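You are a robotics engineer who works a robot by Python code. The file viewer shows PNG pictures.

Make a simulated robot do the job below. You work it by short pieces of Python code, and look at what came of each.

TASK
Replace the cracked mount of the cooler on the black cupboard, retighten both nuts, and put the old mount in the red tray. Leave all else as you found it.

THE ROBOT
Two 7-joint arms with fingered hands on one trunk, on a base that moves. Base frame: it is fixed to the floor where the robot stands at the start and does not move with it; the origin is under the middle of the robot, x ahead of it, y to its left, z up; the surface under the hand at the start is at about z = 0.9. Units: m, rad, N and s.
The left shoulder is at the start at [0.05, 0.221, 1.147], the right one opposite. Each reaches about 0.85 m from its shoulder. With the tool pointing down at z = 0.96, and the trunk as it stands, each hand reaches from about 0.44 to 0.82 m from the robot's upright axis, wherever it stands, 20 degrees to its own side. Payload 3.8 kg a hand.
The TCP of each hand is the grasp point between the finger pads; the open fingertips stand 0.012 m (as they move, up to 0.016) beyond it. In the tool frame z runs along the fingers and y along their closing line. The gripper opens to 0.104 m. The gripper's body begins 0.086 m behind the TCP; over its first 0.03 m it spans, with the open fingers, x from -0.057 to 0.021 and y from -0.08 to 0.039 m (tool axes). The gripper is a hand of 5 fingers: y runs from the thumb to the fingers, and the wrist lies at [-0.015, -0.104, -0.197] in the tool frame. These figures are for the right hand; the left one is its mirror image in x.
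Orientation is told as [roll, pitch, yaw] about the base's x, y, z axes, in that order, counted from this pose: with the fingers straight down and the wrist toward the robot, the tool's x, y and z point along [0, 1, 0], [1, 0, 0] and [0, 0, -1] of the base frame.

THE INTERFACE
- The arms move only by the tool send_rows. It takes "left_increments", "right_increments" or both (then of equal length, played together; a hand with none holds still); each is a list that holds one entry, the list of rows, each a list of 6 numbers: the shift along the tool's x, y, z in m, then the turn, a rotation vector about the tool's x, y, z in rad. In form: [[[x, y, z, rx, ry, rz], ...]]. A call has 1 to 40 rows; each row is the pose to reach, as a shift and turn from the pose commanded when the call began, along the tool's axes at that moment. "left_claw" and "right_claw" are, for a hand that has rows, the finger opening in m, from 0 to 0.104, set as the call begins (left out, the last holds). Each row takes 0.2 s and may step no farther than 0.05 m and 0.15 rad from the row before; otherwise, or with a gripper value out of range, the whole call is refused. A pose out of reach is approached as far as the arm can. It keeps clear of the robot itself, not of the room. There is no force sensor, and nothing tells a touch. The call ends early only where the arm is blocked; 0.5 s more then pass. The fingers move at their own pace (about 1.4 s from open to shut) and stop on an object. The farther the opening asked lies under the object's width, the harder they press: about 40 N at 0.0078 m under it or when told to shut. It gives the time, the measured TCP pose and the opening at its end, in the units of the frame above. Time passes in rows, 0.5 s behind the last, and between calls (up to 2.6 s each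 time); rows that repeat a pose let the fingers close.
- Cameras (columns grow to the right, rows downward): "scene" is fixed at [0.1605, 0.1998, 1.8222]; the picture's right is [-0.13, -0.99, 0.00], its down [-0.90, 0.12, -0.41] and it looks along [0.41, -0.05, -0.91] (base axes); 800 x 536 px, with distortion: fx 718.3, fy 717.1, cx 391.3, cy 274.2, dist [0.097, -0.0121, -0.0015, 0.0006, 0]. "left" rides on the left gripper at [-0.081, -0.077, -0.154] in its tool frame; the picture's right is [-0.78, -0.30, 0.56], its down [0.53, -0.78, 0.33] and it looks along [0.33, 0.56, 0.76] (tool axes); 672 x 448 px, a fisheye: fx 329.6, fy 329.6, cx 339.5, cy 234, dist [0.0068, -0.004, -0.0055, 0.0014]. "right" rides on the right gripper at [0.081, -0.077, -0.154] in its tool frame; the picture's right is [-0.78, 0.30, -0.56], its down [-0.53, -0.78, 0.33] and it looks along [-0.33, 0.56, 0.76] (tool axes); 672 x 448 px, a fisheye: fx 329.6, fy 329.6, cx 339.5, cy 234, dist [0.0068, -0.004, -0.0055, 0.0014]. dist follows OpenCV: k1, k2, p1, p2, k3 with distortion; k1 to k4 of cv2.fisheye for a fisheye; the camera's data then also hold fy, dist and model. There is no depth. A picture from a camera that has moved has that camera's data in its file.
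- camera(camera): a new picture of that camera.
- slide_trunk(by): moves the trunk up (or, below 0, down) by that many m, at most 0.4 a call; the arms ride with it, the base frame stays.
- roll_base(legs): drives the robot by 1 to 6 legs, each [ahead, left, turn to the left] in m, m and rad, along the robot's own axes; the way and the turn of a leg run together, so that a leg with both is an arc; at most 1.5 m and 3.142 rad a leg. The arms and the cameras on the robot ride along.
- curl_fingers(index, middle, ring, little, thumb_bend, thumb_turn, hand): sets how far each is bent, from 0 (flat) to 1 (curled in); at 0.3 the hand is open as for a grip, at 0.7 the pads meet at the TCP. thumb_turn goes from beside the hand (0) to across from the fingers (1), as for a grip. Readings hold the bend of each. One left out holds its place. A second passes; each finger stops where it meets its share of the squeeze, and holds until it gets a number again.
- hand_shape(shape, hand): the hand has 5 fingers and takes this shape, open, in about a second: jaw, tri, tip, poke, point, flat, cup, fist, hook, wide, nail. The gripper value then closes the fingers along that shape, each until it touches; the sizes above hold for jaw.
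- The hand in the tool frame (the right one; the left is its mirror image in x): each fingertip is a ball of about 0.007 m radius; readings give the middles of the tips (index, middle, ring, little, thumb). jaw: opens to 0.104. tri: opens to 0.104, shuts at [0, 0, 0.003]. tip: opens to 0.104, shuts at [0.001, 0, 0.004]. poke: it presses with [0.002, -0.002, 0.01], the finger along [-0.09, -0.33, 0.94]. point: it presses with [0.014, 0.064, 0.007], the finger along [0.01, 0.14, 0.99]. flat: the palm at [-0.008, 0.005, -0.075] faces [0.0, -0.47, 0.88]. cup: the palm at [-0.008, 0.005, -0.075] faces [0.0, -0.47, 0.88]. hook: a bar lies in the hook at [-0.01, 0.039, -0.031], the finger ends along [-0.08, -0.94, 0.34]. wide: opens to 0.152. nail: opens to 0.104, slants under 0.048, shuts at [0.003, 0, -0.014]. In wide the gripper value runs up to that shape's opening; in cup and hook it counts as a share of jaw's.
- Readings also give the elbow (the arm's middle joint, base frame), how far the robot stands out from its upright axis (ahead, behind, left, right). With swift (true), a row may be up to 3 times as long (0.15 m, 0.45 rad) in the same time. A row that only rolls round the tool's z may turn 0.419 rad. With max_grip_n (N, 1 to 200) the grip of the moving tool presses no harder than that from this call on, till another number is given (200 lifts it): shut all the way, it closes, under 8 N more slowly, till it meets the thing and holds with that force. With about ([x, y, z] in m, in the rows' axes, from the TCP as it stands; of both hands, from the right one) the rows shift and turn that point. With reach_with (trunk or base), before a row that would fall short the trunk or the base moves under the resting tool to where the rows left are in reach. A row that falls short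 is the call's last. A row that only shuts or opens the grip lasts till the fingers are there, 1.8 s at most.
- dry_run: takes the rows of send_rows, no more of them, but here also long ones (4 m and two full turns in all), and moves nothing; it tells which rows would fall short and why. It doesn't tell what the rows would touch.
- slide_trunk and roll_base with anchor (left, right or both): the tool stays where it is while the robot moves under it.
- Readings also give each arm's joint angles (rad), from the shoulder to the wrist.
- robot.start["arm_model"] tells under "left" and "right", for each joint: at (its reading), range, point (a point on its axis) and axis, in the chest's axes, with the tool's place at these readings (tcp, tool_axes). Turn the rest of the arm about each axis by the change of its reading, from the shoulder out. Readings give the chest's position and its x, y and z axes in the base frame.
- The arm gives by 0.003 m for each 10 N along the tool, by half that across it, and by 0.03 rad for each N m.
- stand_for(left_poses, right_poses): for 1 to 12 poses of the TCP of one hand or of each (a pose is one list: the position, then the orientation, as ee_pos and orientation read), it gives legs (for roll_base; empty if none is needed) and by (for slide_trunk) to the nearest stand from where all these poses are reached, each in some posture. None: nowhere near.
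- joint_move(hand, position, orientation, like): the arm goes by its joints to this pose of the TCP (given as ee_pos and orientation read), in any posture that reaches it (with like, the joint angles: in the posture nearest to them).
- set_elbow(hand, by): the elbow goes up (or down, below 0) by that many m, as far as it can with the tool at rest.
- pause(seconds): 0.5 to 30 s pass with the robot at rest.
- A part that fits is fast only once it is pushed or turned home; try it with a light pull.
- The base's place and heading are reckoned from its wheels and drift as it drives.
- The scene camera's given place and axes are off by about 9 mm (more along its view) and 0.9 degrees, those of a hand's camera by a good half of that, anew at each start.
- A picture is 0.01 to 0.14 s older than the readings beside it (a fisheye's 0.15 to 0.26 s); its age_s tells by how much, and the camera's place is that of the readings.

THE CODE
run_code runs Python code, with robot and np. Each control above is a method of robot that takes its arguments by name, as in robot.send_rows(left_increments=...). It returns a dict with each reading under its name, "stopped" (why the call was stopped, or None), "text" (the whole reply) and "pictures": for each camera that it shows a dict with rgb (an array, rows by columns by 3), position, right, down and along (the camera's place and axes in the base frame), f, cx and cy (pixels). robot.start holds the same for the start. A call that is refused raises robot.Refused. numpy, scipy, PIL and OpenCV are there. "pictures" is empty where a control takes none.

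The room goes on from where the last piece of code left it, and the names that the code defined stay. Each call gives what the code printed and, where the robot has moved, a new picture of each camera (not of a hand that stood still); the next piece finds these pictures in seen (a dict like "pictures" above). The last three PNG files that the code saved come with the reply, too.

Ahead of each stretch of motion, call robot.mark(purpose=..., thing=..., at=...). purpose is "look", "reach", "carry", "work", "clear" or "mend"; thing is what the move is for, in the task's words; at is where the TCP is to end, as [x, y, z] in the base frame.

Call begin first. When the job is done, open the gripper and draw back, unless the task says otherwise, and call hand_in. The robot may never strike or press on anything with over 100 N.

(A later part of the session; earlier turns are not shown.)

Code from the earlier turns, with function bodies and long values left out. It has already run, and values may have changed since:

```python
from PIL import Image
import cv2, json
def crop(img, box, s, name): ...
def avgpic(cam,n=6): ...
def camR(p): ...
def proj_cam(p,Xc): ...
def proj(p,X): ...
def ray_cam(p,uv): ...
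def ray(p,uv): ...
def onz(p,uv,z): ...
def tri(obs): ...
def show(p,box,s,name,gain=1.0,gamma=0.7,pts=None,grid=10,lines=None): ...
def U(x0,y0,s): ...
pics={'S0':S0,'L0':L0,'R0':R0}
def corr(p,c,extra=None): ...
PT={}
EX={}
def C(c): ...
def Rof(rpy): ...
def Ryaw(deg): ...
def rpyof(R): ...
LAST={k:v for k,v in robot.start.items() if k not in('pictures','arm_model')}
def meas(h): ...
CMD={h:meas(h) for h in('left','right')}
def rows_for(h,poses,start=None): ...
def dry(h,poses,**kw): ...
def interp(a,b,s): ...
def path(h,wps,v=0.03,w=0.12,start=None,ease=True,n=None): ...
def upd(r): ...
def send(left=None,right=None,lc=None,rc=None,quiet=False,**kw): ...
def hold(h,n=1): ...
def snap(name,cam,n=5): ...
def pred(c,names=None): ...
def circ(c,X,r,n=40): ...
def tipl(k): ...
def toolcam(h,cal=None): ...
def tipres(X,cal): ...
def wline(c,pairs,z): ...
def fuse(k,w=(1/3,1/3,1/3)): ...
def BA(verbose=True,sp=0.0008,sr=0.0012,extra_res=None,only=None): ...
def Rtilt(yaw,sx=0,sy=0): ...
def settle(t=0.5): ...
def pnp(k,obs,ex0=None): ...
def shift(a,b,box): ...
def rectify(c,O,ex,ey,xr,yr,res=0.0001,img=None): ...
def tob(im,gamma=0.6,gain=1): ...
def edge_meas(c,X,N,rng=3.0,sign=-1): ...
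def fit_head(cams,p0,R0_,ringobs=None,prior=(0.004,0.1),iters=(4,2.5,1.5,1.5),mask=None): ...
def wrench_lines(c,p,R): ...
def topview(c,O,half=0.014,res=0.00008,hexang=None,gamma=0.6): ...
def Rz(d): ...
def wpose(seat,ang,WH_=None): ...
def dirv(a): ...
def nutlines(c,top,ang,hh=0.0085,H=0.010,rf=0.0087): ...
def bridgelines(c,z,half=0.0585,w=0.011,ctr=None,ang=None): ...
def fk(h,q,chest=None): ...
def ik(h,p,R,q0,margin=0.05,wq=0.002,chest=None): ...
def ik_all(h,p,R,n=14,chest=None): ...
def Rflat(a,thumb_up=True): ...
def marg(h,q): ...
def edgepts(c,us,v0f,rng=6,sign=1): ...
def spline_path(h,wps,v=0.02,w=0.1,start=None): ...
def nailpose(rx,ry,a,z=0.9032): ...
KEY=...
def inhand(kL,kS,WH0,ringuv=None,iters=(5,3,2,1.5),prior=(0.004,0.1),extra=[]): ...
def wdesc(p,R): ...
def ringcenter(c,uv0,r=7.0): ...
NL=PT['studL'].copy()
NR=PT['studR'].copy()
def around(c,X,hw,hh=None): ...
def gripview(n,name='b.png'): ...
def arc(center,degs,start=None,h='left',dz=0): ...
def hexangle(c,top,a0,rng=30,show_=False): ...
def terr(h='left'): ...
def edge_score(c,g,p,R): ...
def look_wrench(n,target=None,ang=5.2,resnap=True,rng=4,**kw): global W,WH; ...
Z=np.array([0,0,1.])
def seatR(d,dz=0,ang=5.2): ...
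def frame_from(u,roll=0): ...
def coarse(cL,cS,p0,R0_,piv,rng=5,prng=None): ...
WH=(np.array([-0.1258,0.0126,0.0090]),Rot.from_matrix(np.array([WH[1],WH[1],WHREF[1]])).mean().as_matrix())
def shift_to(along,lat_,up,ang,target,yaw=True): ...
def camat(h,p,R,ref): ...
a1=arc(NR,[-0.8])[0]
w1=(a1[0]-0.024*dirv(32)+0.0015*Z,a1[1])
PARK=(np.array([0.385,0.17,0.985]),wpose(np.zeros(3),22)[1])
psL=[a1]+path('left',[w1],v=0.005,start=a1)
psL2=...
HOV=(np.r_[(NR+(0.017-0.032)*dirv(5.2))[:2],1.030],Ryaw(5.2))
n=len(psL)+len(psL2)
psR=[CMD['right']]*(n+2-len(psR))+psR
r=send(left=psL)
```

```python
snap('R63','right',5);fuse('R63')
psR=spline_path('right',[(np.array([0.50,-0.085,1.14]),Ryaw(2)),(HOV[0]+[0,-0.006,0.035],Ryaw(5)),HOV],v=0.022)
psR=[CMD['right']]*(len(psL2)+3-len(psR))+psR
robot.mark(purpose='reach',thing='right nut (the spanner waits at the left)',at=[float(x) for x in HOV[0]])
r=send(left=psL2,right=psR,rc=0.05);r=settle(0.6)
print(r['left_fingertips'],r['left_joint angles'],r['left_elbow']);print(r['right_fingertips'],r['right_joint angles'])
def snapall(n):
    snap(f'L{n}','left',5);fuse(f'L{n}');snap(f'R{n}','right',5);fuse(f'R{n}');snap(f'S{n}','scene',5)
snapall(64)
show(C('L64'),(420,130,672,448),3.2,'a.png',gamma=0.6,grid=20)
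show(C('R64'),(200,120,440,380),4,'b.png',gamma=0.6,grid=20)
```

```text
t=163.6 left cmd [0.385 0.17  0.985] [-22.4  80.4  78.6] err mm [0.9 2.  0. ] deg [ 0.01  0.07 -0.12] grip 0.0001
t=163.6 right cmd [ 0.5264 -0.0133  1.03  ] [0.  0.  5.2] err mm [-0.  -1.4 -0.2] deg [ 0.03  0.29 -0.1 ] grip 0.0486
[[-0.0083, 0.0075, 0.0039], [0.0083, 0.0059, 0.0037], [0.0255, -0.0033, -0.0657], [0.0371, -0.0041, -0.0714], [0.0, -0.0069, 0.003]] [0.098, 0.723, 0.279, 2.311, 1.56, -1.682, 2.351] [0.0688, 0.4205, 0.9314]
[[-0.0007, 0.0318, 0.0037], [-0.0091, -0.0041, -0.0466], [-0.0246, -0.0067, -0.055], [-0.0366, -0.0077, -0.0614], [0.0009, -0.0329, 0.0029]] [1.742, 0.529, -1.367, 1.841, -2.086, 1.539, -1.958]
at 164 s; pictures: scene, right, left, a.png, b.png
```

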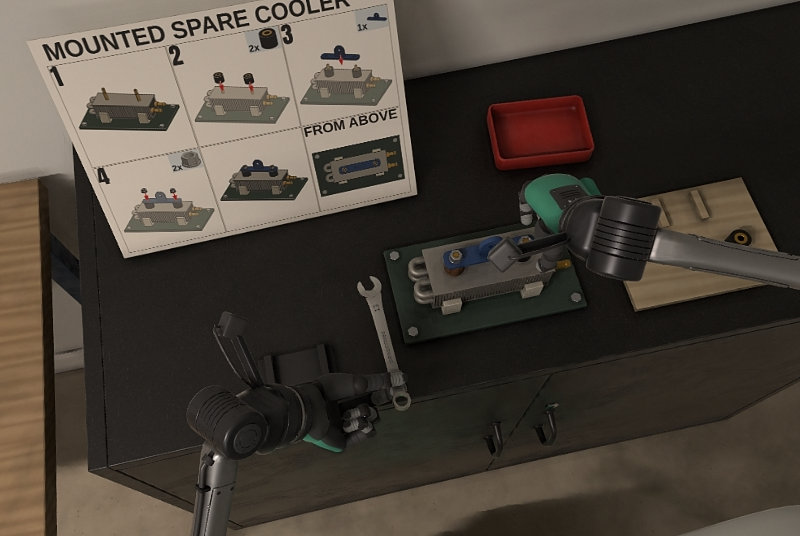

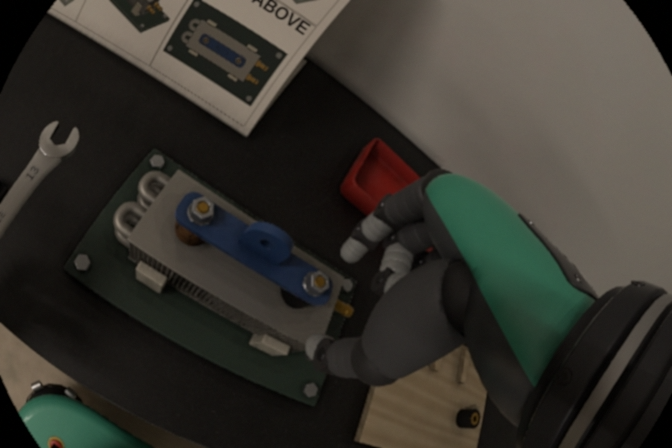

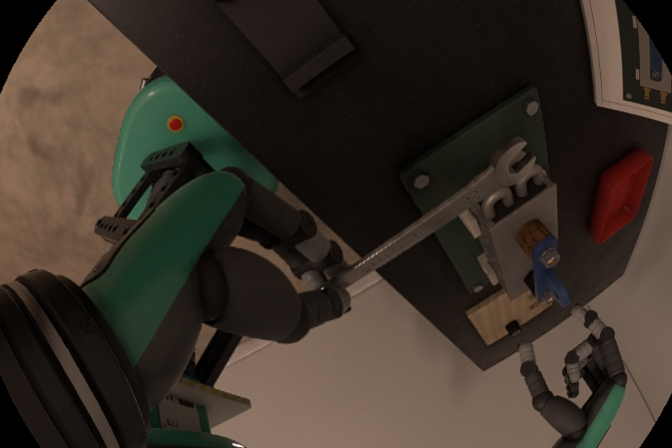

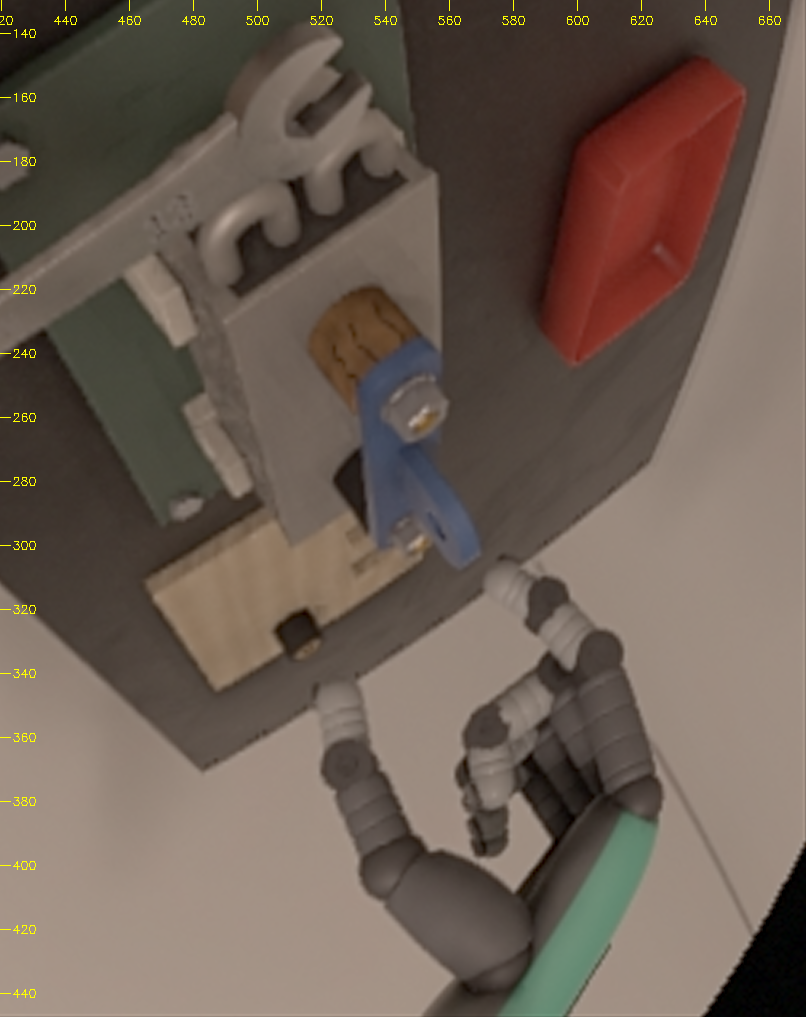

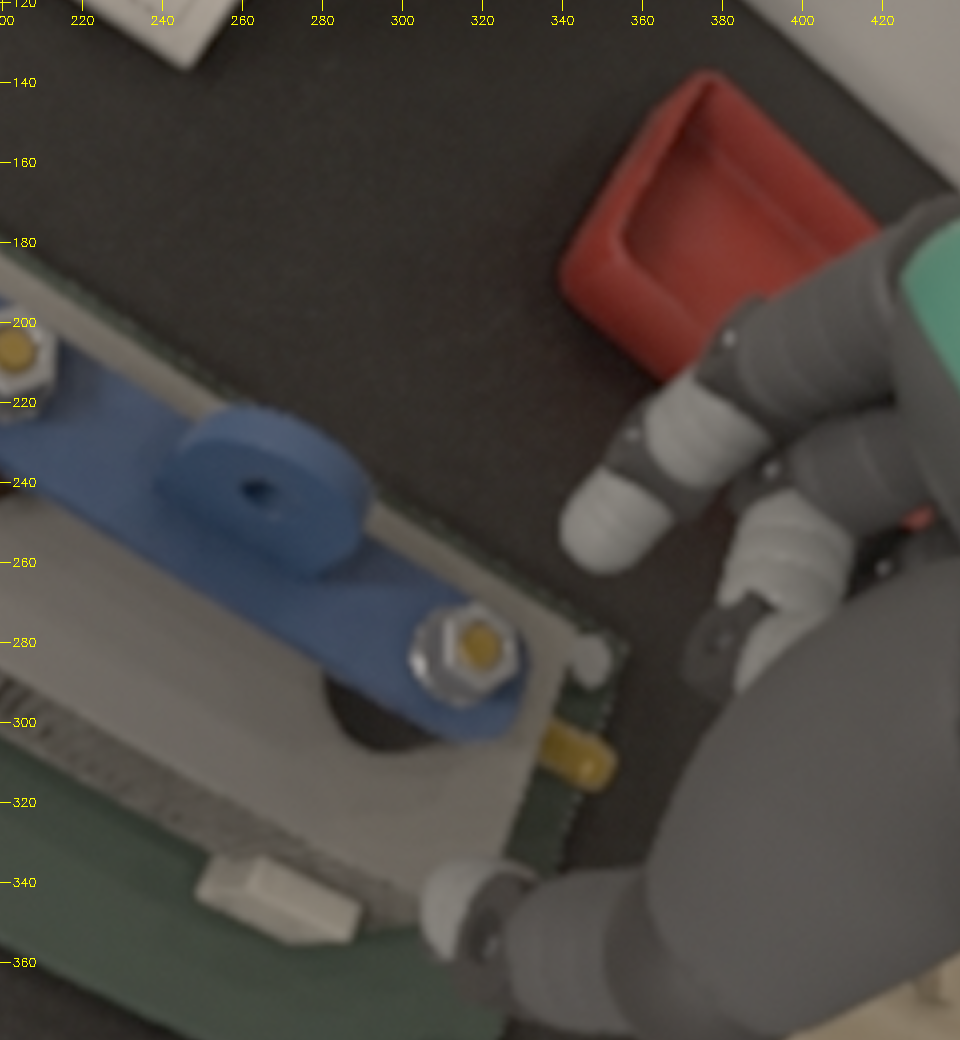

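```python
print(KEY);print({k:np.round(v,4).tolist() for k,v in PT.items()})
def circ(c,X,r,n=40):
    v=X-c['position'];v/=np.linalg.norm(v);a=np.cross(v,Z);a/=np.linalg.norm(a);b=np.cross(v,a);t=np.linspace(0,2*np.pi,n)
    return proj(c,X+r*(np.outer(np.cos(t),a)+np.outer(np.sin(t),b)))
pm,Rm=CMD['right'];tp=np.array(LAST['right_fingertips'])
for k,box,s,f in(('L64',(480,200,620,380),6,'a.png'),('R64',(180,190,400,380),5,'b.png')):
    c=C(k);show(c,box,s,f,gamma=0.6,pts=proj(c,np.array(list(PT.values()))),lines=[circ(c,pm+Rm@tp[i],0.007) for i in(0,4)]+nutlines(c,NR-0.0006*Z,30,H=0.009)[:1]+nutlines(c,NL-0.0006*Z,29,H=0.009)[:1])
```

```text
['studL', 'studR', 'cBL', 'cBR', 'cFR', 'cFL', 'bBR', 'bFR', 'bFL', 'bBL', 'boardBL', 'boardFL', 'boardFR', 'bar2BR', 'bar2FR', 'bar1FR', 'bar1BR']
{'studL': [0.533, 0.0774, 1.0008], 'studR': [0.5414, -0.0119, 1.0007], 'cBL': [0.5626, 0.1158, 0.9632], 'cBR': [0.5792, -0.0442, 0.9633], 'cFR': [0.5113, -0.0507, 0.9632], 'cFL': [0.4964, 0.1089, 0.9633], 'bBR': [0.6048, -0.0739, 0.9128], 'bFR': [0.4908, -0.0841, 0.9128], 'bFL': [0.4698, 0.1388, 0.9127], 'bBL': [0.5832, 0.1497, 0.9127], 'ring': [0.4315, 0.3707, 0.921], 'jaw1': [0.456, 0.2128, 0.9183], 'jaw2': [0.4434, 0.2075, 0.9183], 'boardBL': [0.6237, -0.1449, 0.9119], 'boardFL': [0.4647, -0.159, 0.9118], 'boardFR': [0.4848, -0.3697, 0.9119], 'sheet': [0.6818, 0.1036, 0.902], 'bar2BR': [0.4668, 0.2576, 0.9138], 'bar1BR': [0.46, 0.3274, 0.9137], 'jin1': [0.4506, 0.2256, 0.9183], 'jin2': [0.4389, 0.2212, 0.9183], 'bar2FR': [0.4238, 0.2534, 0.9139], 'bar1FR': [0.4172, 0.3232, 0.9137], 'rbaseFR': [0.4244, 0.2434, 0.9038], 'w2jaw1': [0.476, 0.2245, 0.9183], 'w2jaw2': [0.4644, 0.2177, 0.9183], 'w4jaw1': [0.4672, 0.2311, 0.9219], 'w4jaw2': [0.4574, 0.2201, 0.9254], 'w4jin1': [0.4556, 0.2391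, 0.9223], 'w4jin2': [0.4483, 0.23, 0.9211], 'w4ring': [0.3671, 0.3541, 0.9104], 'w5ring': [0.6357, 0.0989, 0.9059], 'w5j1': [0.581, 0.2546, 0.9068], 'w5j2': [0.5702, 0.2467, 0.9071], 'pBL': [0.5975, 0.1642, 0.9024], 'w6j1': [0.4823, 0.1955, 0.9054], 'w6j2': [0.487, 0.1832, 0.9056], 'w6ring': [0.3244, 0.172, 0.9059]}
at 164 s; pictures: a.png, b.png
```

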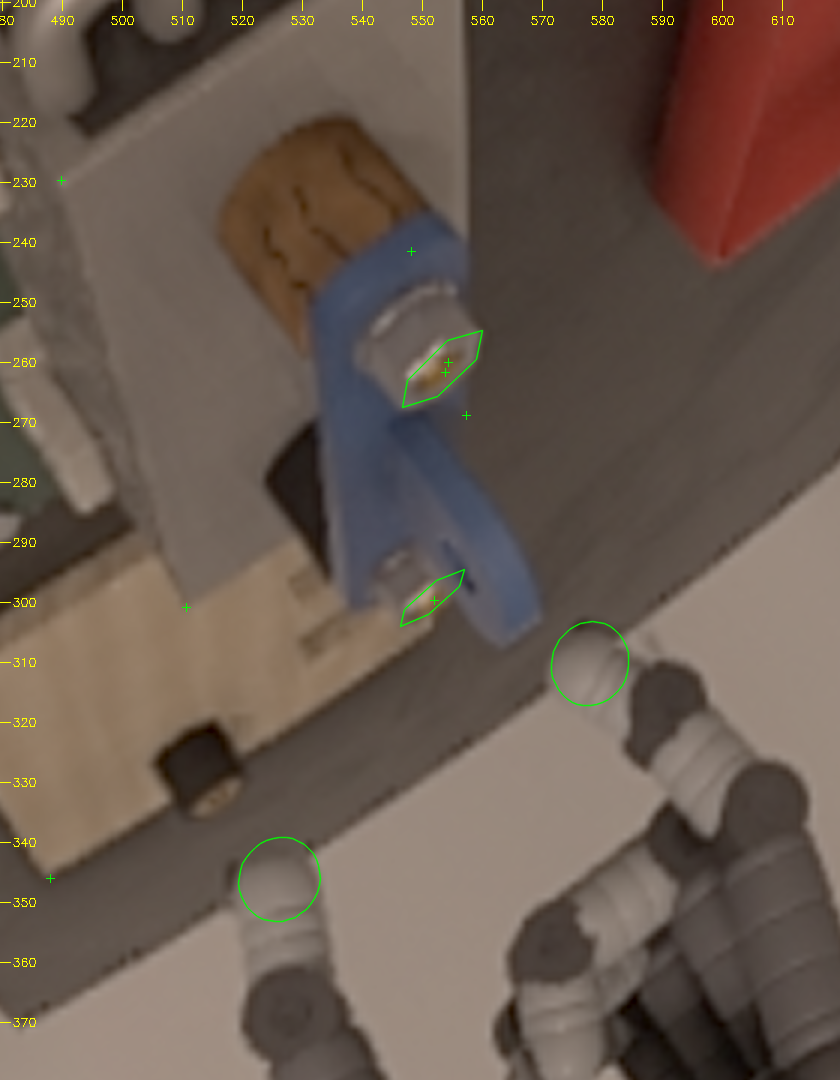

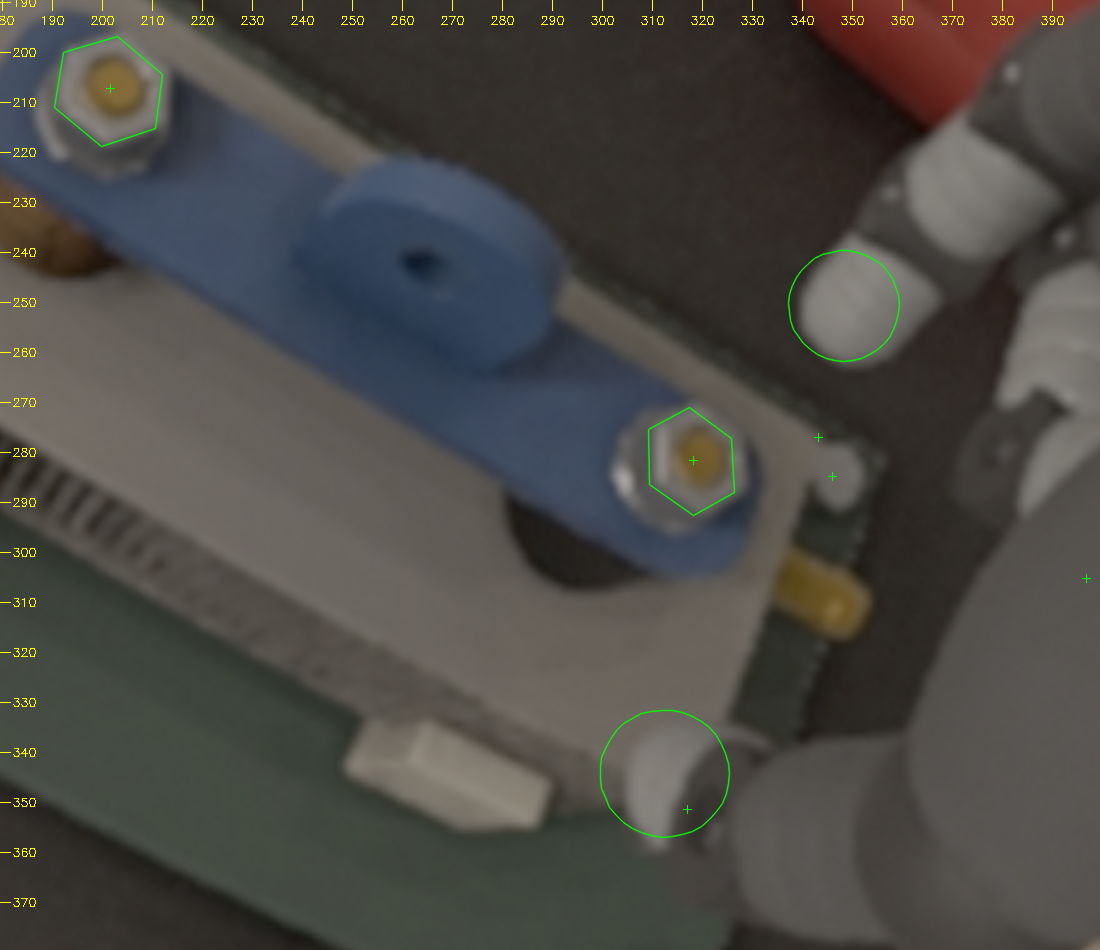

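```python
def tiles(k,names,f,hw=12,s=12,gamma=0.6,cols=6,X=None):
    c=C(k);ims=[]
    for i,n in enumerate(names):
        P=PT[n] if X is None else X[i]
        u,v=proj(c,P)[0];x0,y0=int(round(u))-hw,int(round(v))-hw
        im=show(c,(x0,y0,x0+2*hw,y0+2*hw),s,None,gamma=gamma,grid=5,pts=[(u,v)])
        cv2.putText(im,f'{n} {u:.1f},{v:.1f}',(30,im.shape[0]-8),0,0.5,(255,255,255),1);ims.append(im)
    while len(ims)%cols: ims.append(np.zeros_like(ims[0]))
    Image.fromarray(np.vstack([np.hstack(ims[i:i+cols]) for i in range(0,len(ims),cols)])).save(f)
tiles('L64',['studL','studR','cFL','cFR','cBL','bFL','bFR','bBL','boardFL','boardFR','bar2BR','bar2FR'],'a.png',cols=4,s=15)
tiles('R64',['studL','studR','cFL','cBL','bFL','bFR','bBL','bBR','boardFL','sheet','cBR'],'b.png',cols=4,s=15)
```

```text
at 164 s; pictures: a.png, b.png
```

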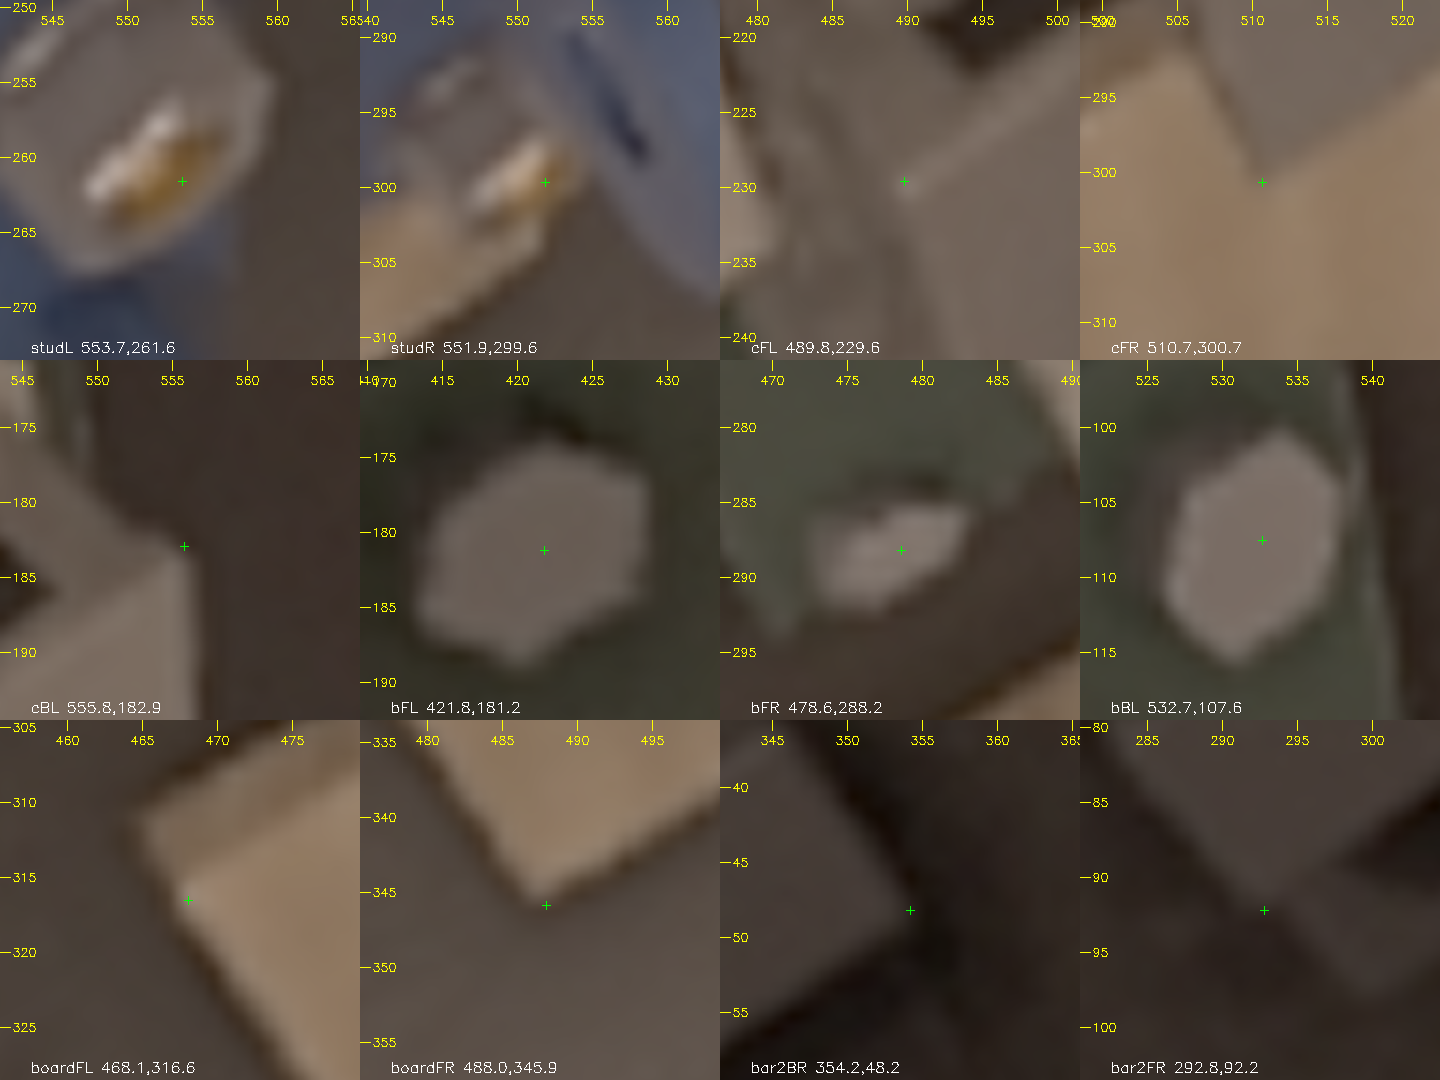

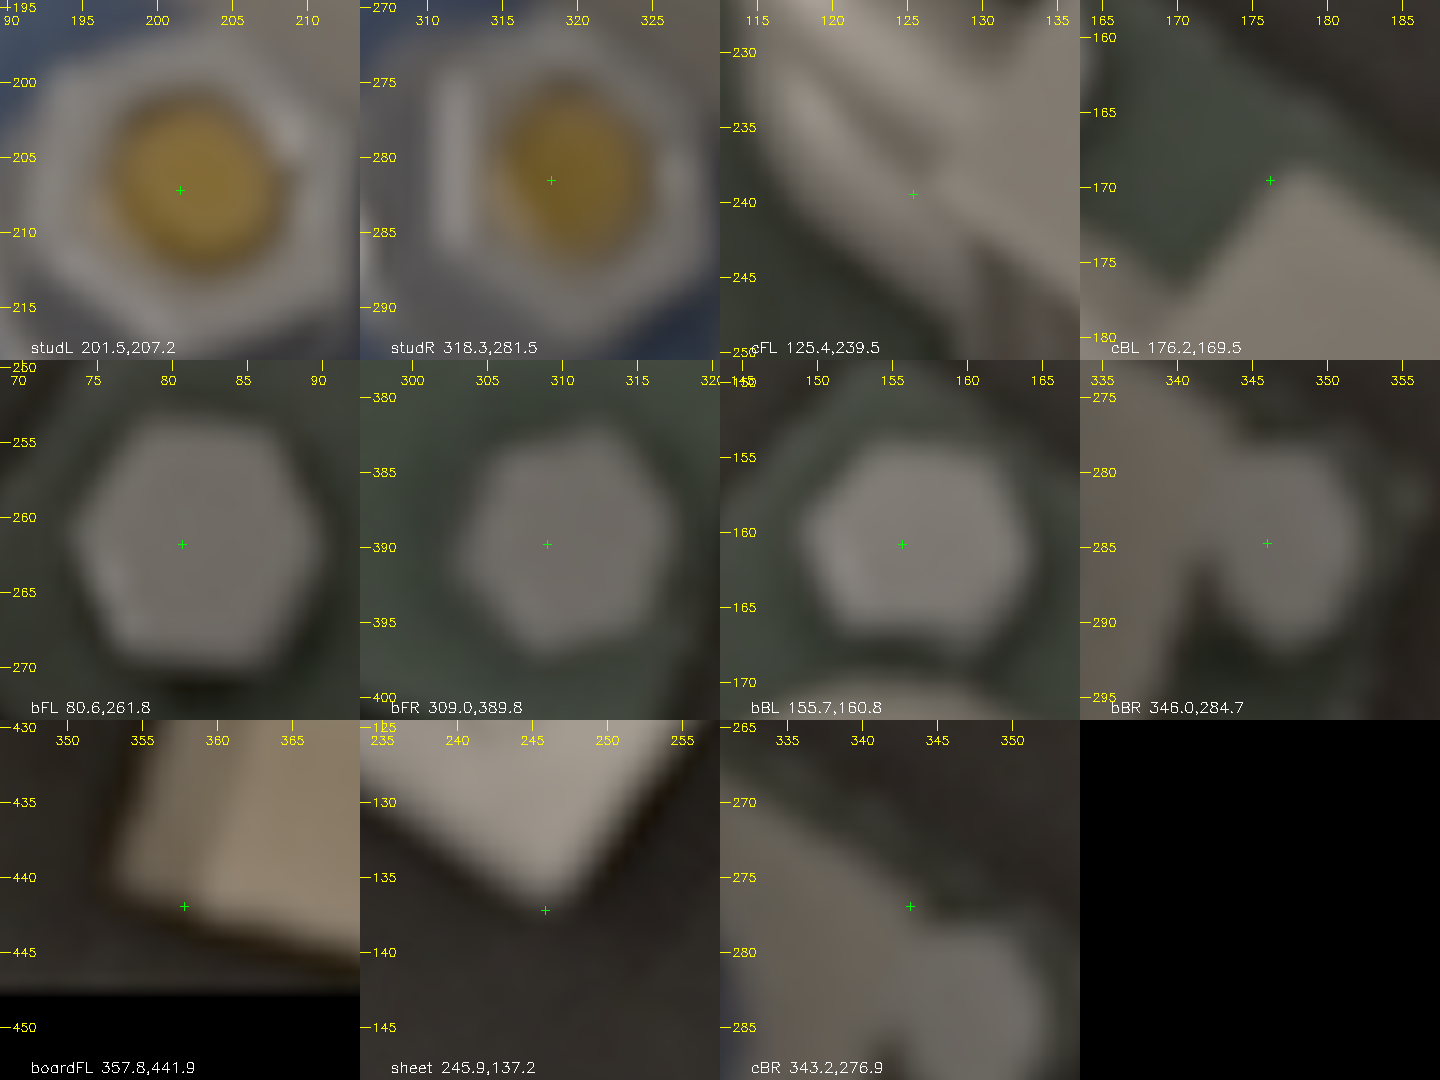

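```python
oL={'studL':(552.6,261.5),'studR':(551.2,299.7),'cFL':(489.3,229.9),'cFR':(510.2,301.0),'cBL':(555.6,183.2),'bFL':(421.0,181.3),'bFR':(478.0,288.6),'bBL':(532.1,108.0),'boardFL':(467.5,316.3),'boardFR':(487.4,346.0),'bar2BR':(353.9,48.2)}
oR={'studL':(202.6,207.0),'studR':(319.6,281.2),'cFL':(126.3,239.3),'cBL':(177.6,168.6),'bFL':(81.6,261.9),'bFR':(310.6,389.6),'bBL':(156.7,160.6),'bBR':(347.2,284.9),'boardFL':(358.6,442.2),'sheet':(246.3,137.4)}
for k,o in(('L64',oL),('R64',oR)):
    EX[k]=pnp(k,o);print(k,np.round(EX[k],4),np.round(pred(k,list(o))-np.array(list(o.values())),1).tolist())
CP=C('L64');CPS={k:v for k,v in CP.items() if k not in('rgb','f32')}
pm,Rm=CMD['right'];tp=np.array(LAST['right_fingertips'])
ims=[]
for k in('L64','R64','S64'):
    c=C(k);row=[]
    for i in(0,4):
        X=pm+Rm@tp[i];hw=20
        row.append(show(c,around(c,X,hw),12,None,gamma=0.7,grid=5,lines=[circ(c,X,0.007)],pts=proj(c,X)));print(k,i,np.round(proj(c,X),1))
    ims.append(np.vstack(row))
Image.fromarray(np.hstack(ims)).save('a.png')
```

```text
L64 [ 0.0002  0.0001  0.0002 -0.0003  0.0004  0.0016] [[0.4, 0.3], [0.0, 0.1], [-0.1, -0.2], [-0.2, -0.2], [-0.4, -0.0], [0.2, -0.0], [0.0, -0.3], [0.1, -0.2], [-0.0, 0.3], [-0.0, -0.0], [-0.0, 0.1]]
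R64 [-0.0005  0.0001 -0.0007  0.0018 -0.0005  0.0006] [[0.2, -0.2], [0.0, 0.0], [0.1, -0.1], [-0.3, 0.7], [-0.2, -0.2], [-0.4, 0.3], [-0.1, 0.1], [-0.1, -0.2], [0.3, -0.2], [0.5, -0.2]]
L64 0 [[577.2 310.3]]
L64 4 [[525.4 346.2]]
R64 0 [[349.8 250.3]]
R64 4 [[314.1 343.9]]
S64 0 [[525.4 219. ]]
S64 4 [[539.6 265.4]]
at 164 s; pictures: a.png
```

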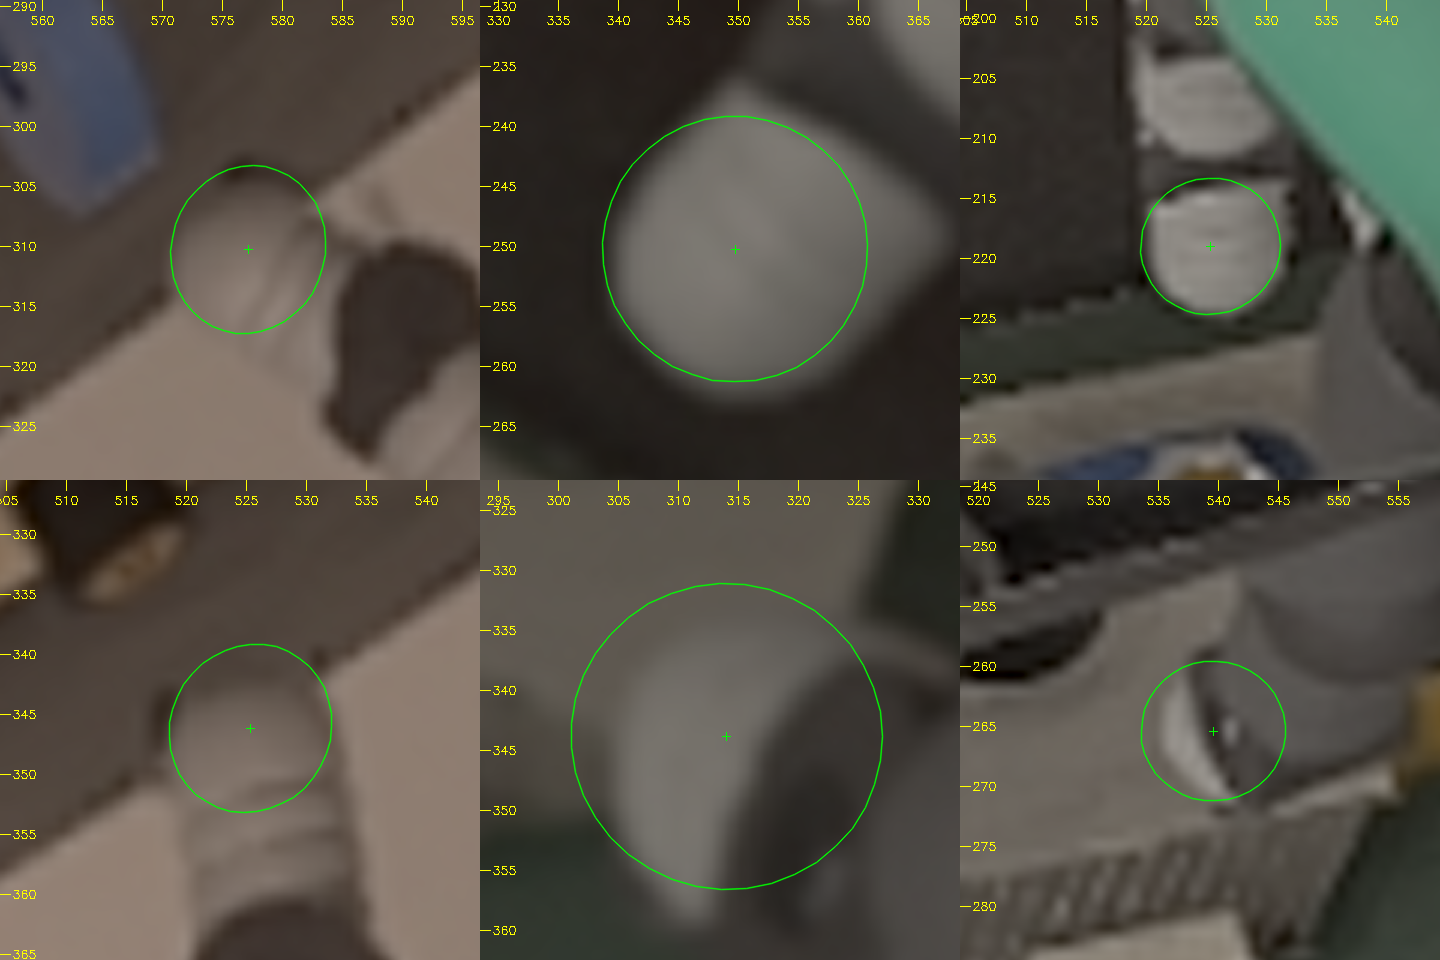

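```python
cL,cR,cS=C('L64'),C('R64'),C('S64')
Xi,res=tri([(cL,(577.0,310.5)),(cR,(350.7,252.0)),(cS,(526.0,219.3))]);print(Xi,res,np.round(Rm.T@(Xi-pm),4))
Xt,res=tri([(cL,(525.3,346.8)),(cR,(317.8,347.3)),(cS,(541,265.7))]);print(Xt,res,np.round(Rm.T@(Xt-pm),4))
def onplane(c,uv,P0,n):
    v=ray(c,uv);return c['position']+v*((P0-c['position'])@n)/(v@n)
for nm,uv,x in(('idx DIP',(590.5,318),0),('idx PIP',(607,333.5),0.003),('mid PIP',(594,340),-0.012),('mid DIP',(571,356.5),-0.01),('th IP',(528,368),0),('th MP',(541,401),0)):
    X=onplane(cL,uv,pm+Rm@[x,0,0],Rm[:,0]);print(nm,np.round(Rm.T@(X-pm),4))
show(cL,(500,290,640,420),7,'a.png',gamma=0.7)
print(LAST['right_ee_pos'],meas('right')[0]-pm)
```

```text
[ 0.55793737 -0.01208504  1.0260474 ] [array([-0.3,  0.1]), array([-0.2, -0.5]), array([ 0.1, -0.1])] [-0.0016  0.0315  0.004 ]
[ 0.49318943 -0.01753586  1.02718124] [array([-0.3,  0.2]), array([-0.9, -0.9]), array([ 0.5, -0.2])] [-0.0012 -0.0335  0.0028]
idx DIP [-0.      0.0388 -0.0115]
idx PIP [ 0.003   0.0436 -0.0354]
mid PIP [-0.012   0.0327 -0.0311]
mid DIP [-0.01    0.003  -0.0312]
th IP [-0.     -0.041  -0.0178]
th MP [-0.     -0.0446 -0.0538]
[0.5264, -0.0147, 1.0301] [-2.85269526e-05 -1.39853693e-03  1.00000000e-04]
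at 164 s; pictures: a.png
```

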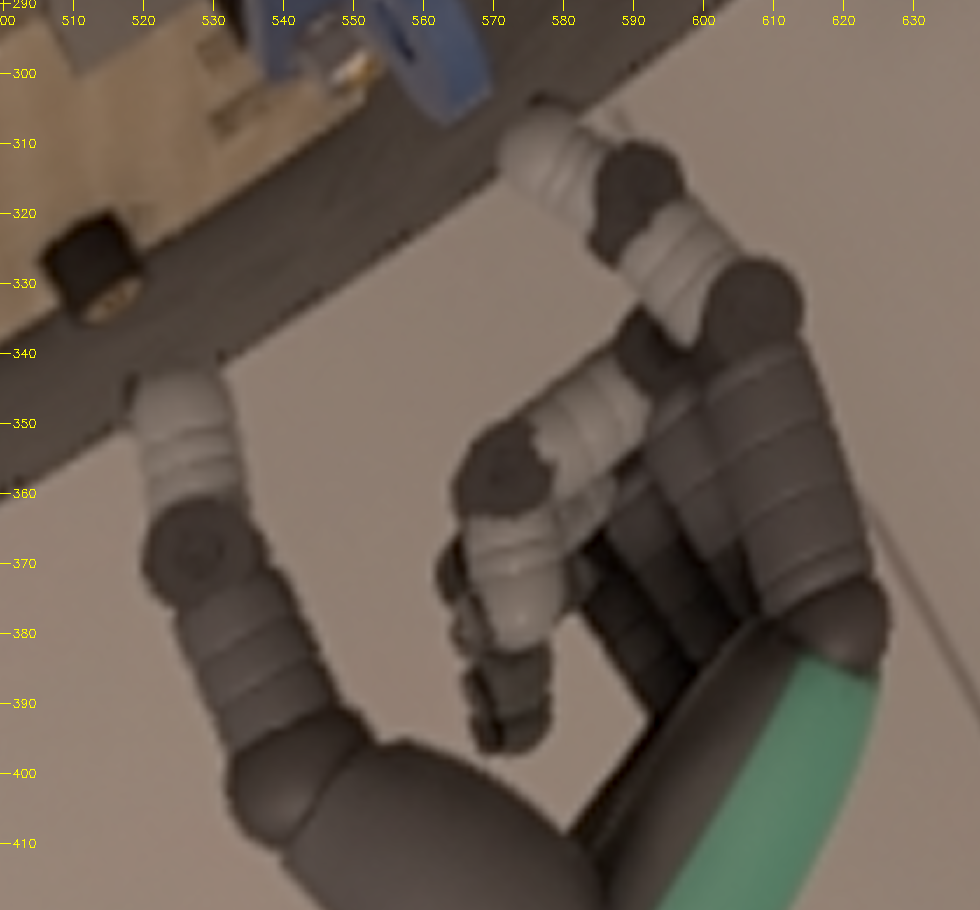

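```python
IDX=np.array([-0.0015,0.0315,0.004]);RY=Ryaw(5.2)
def ballpose(N,r,th,z,R=None,tip=None):
    R=RY if R is None else R
    r=r+0.0013*max(0,-np.cos(np.radians(th-5.2)))**2
    return np.r_[(N+r*dirv(th))[:2],z]-R@(IDX if tip is None else tip),R
def nutview(n,N,f='a.png',hw=24,zs=None,ang=None):
    cl=C(f'L{n}');cr=C(f'R{n}')
    L=[] if zs is None else zs
    a=show(cl,around(cl,N+0.003*Z,hw),16,None,gamma=0.6,grid=5,pts=proj(cl,np.array([N,N-0.0098*Z])))
    b=show(cr,around(cr,N+0.003*Z,hw*4//3),12,None,gamma=0.6,grid=5,pts=proj(cr,np.array([N,N-0.0098*Z])))
    h=min(a.shape[0],b.shape[0]);Image.fromarray(np.hstack([a[:h],b[:h]])).save(f)
def snap2(n):
    snap(f'L{n}','left',5);snap(f'R{n}','right',5);fuse(f'R{n}');snap(f'S{n}','scene',3)
    for k in('position','right','down','along'): pics[f'L{n}'][k]=pics['L64'][k]
    EX[f'L{n}']=EX['L64'];EX[f'R{n}']=EX['R64']
z0=0.9997
ps=path('right',[ballpose(NR,0.017,5,z0+0.003)],v=0.008)
ps+=[ballpose(NR,r_,t,z0+dz) for r_,t,dz in((0.0165,10,0),(0.0145,25,0),(0.013,45,0),(0.0126,68,0),(0.0126,92,0.0001),(0.0126,116,0.0002),(0.0126,140,0.0003),(0.0126,164,0.0004),(0.0126,188,0.0005),(0.0126,205,0.0005))]
robot.mark(purpose='work',thing='right nut: twirl it up the stud with a fingertip',at=[float(x) for x in ps[-1][0]])
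r=send(right=ps);r=settle(0.5);print(r['right_fingertips'],r['right_bend'])
snap2(65);nutview(64,NR,'b.png');nutview(65,NR)
```

```text
t=167.5 right cmd [ 0.4974 -0.0191  1.0042] [0.  0.  5.2] err mm [-1.8 -2.2  1.1] deg [ 0.03  0.29 -0.16] grip 0.0503
[[-0.0003, 0.0318, 0.003], [-0.0091, -0.0041, -0.0466], [-0.0246, -0.0067, -0.055], [-0.0366, -0.0077, -0.0614], [0.0009, -0.0329, 0.0029]] [0.5, 0.93, 0.95, 0.96, 0.51, 1.0]
at 168 s; pictures: scene, right, b.png, a.png
```

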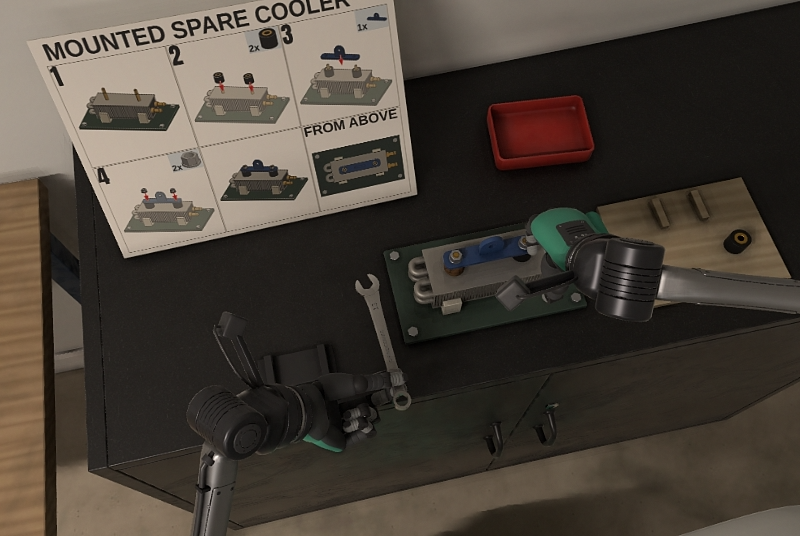

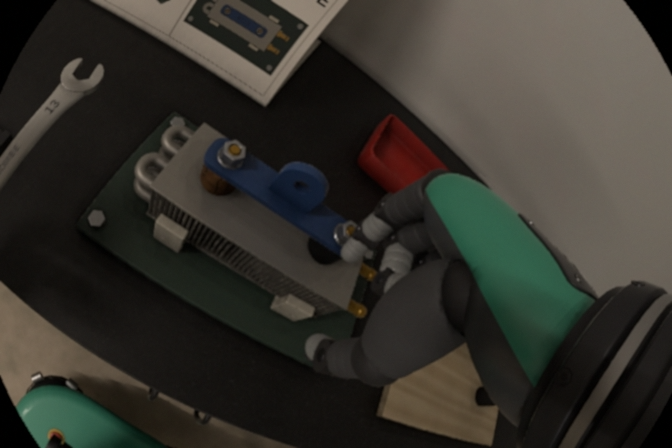

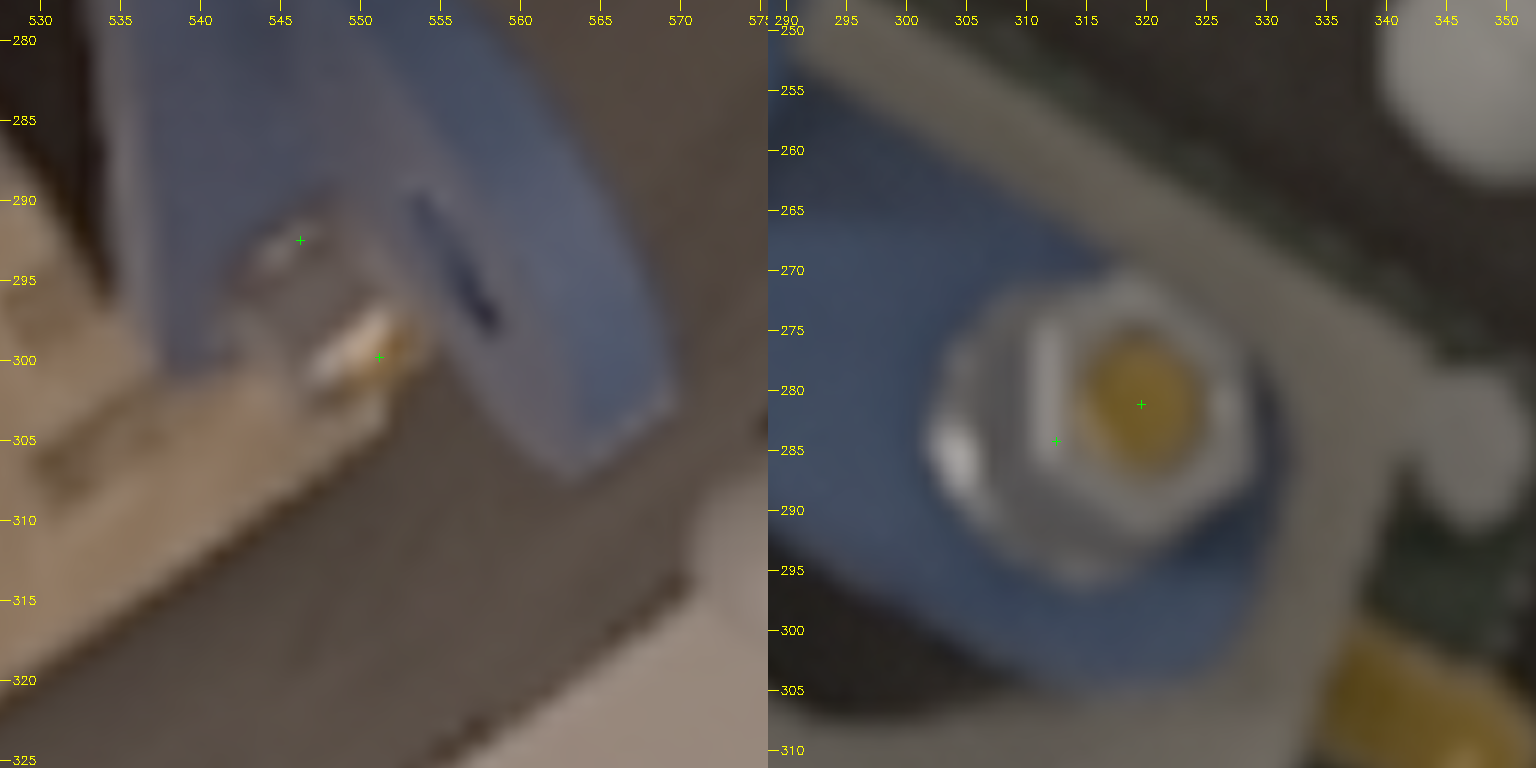

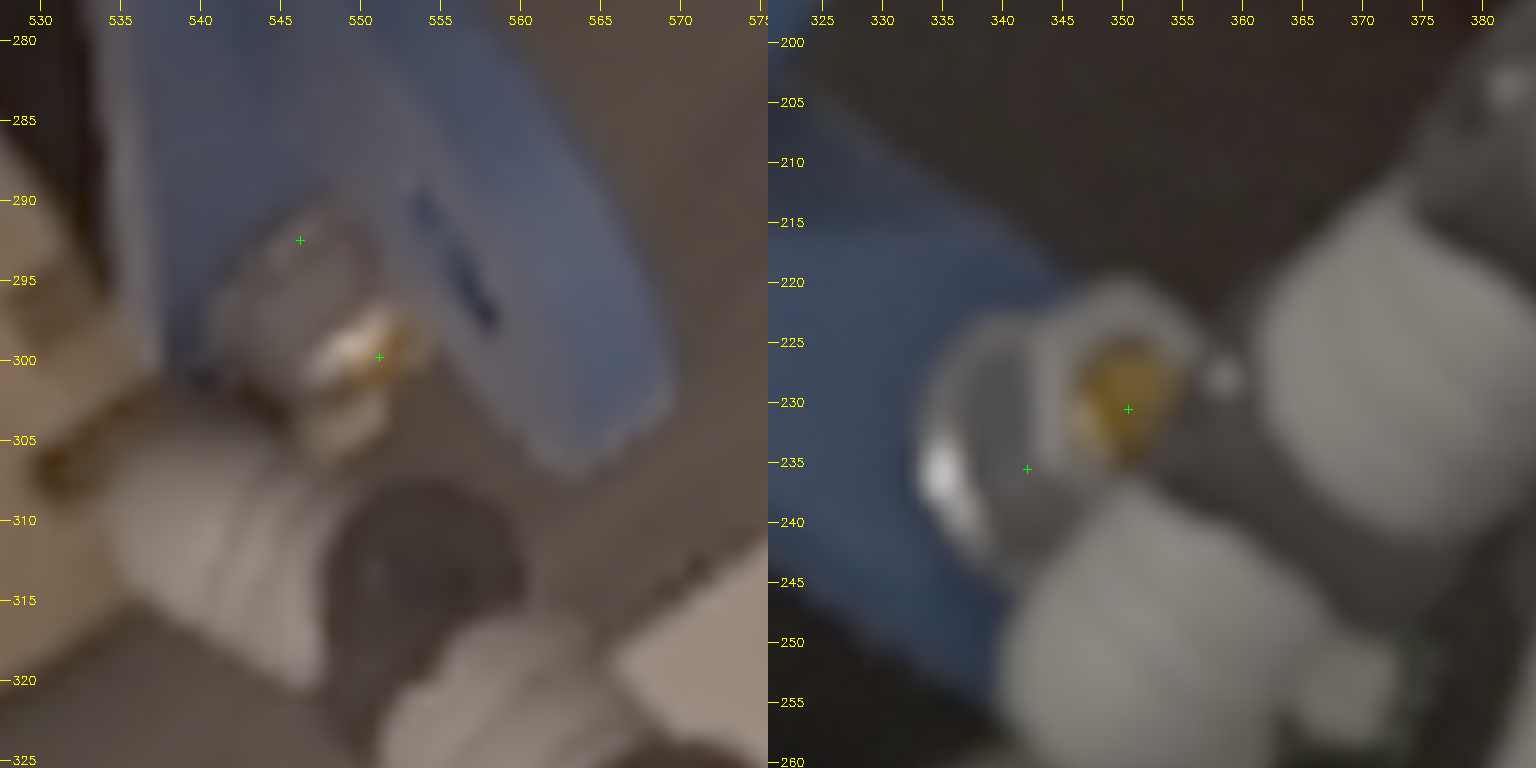

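```python
ims=[]
for k in('R64','R65','S63','S65'):
    ims.append(topview(C(k),NR-[0,0,0.0006],half=0.018,hexang=30))
Image.fromarray(np.hstack(ims)).save('a.png')
print(np.round(CMD['right'][0],4),LAST['right_ee_pos'])
```

```text
[ 0.4974 -0.0191  1.0042] [0.4956, -0.0212, 1.0052]
at 168 s; pictures: a.png
```

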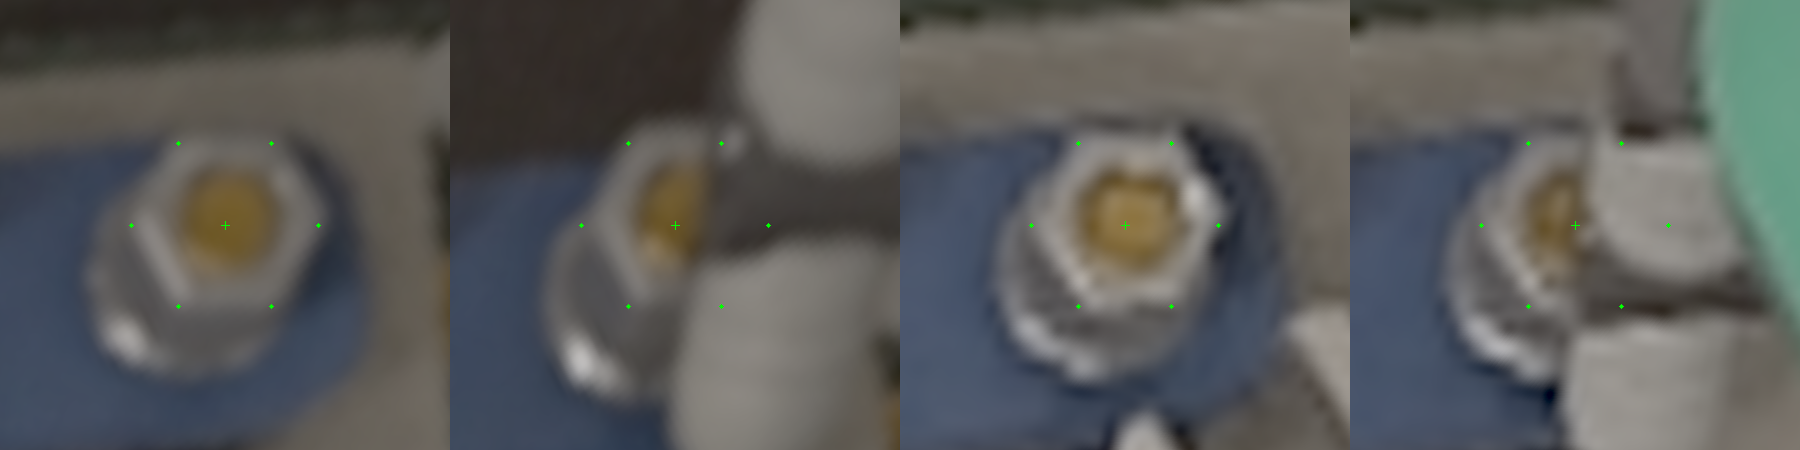

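```python
MID=(NL+NR)/2;EB=(NL-NR)/np.linalg.norm(NL-NR);EB[2]=0;EA=np.array([EB[1],-EB[0],0]);print(MID,EA,EB,np.linalg.norm(NL-NR))
def luglines(c,rl,zc,tl,zp=0.991,M=MID):
    L=[]
    t=np.linspace(0,np.pi,25)
    for s in(-1,1):
        O=np.r_[M[:2],0]+s*tl/2*EA
        P=[O+rl*EB+zp*Z]+[O+rl*np.cos(a)*EB+(zc+rl*np.sin(a))*Z for a in t]+[O-rl*EB+zp*Z]
        L.append(proj(c,np.array(P+P[:1])))
    return L
ims=[]
for k,hw,s in(('L63',60,6),('L61',60,6),('R64',45,8)):
    c=C(k);ims.append(show(c,around(c,np.r_[MID[:2],1.005],hw),s,None,gamma=0.55,lines=luglines(c,0.014,1.007,0.008)))
Image.fromarray(np.hstack(ims)[:, :1990]).save('a.png')
ims=[]
for k,hw,s in(('L64',30,12),('S63',30,12)):
    c=C(k);ims.append(show(c,around(c,np.r_[MID[:2],1.005],hw),s,None,gamma=0.55,lines=luglines(c,0.014,1.007,0.008)))
Image.fromarray(np.hstack(ims)).save('b.png')
```

```text
[0.53716877 0.03273037 1.00076675] [0.99561303 0.09356131 0.        ] [-0.09356131  0.99561303  0.        ] 0.08973837327832493
Traceback (most recent call last):
  File "code122", line 13, in <module>
    Image.fromarray(np.hstack(ims)[:, :1990]).save('a.png')
                    ~~~~~~~~~^^^^^
ValueError: all the input array dimensions except for the concatenation axis must match exactly, but along dimension 0, the array at index 0 has size 714 and the array at index 1 has size 720
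at 168 s; pictures: none, as the robot has not moved
```

```python
def hs(ims,f):
    h=min(i.shape[0] for i in ims);Image.fromarray(np.hstack([i[:h] for i in ims])[:,:1990]).save(f)
hs([show(C(k),around(C(k),np.r_[MID[:2],1.005],hw),s,None,gamma=0.55,lines=luglines(C(k),0.014,1.007,0.008)) for k,hw,s in(('L63',55,6),('L61',55,6),('R64',41,8))],'a.png')
hs([show(C(k),around(C(k),np.r_[MID[:2],1.005],hw),s,None,gamma=0.55,lines=luglines(C(k),0.014,1.007,0.008)) for k,hw,s in(('L64',30,12),('S63',30,12))],'b.png')
```

```text
at 168 s; pictures: a.png, b.png
```

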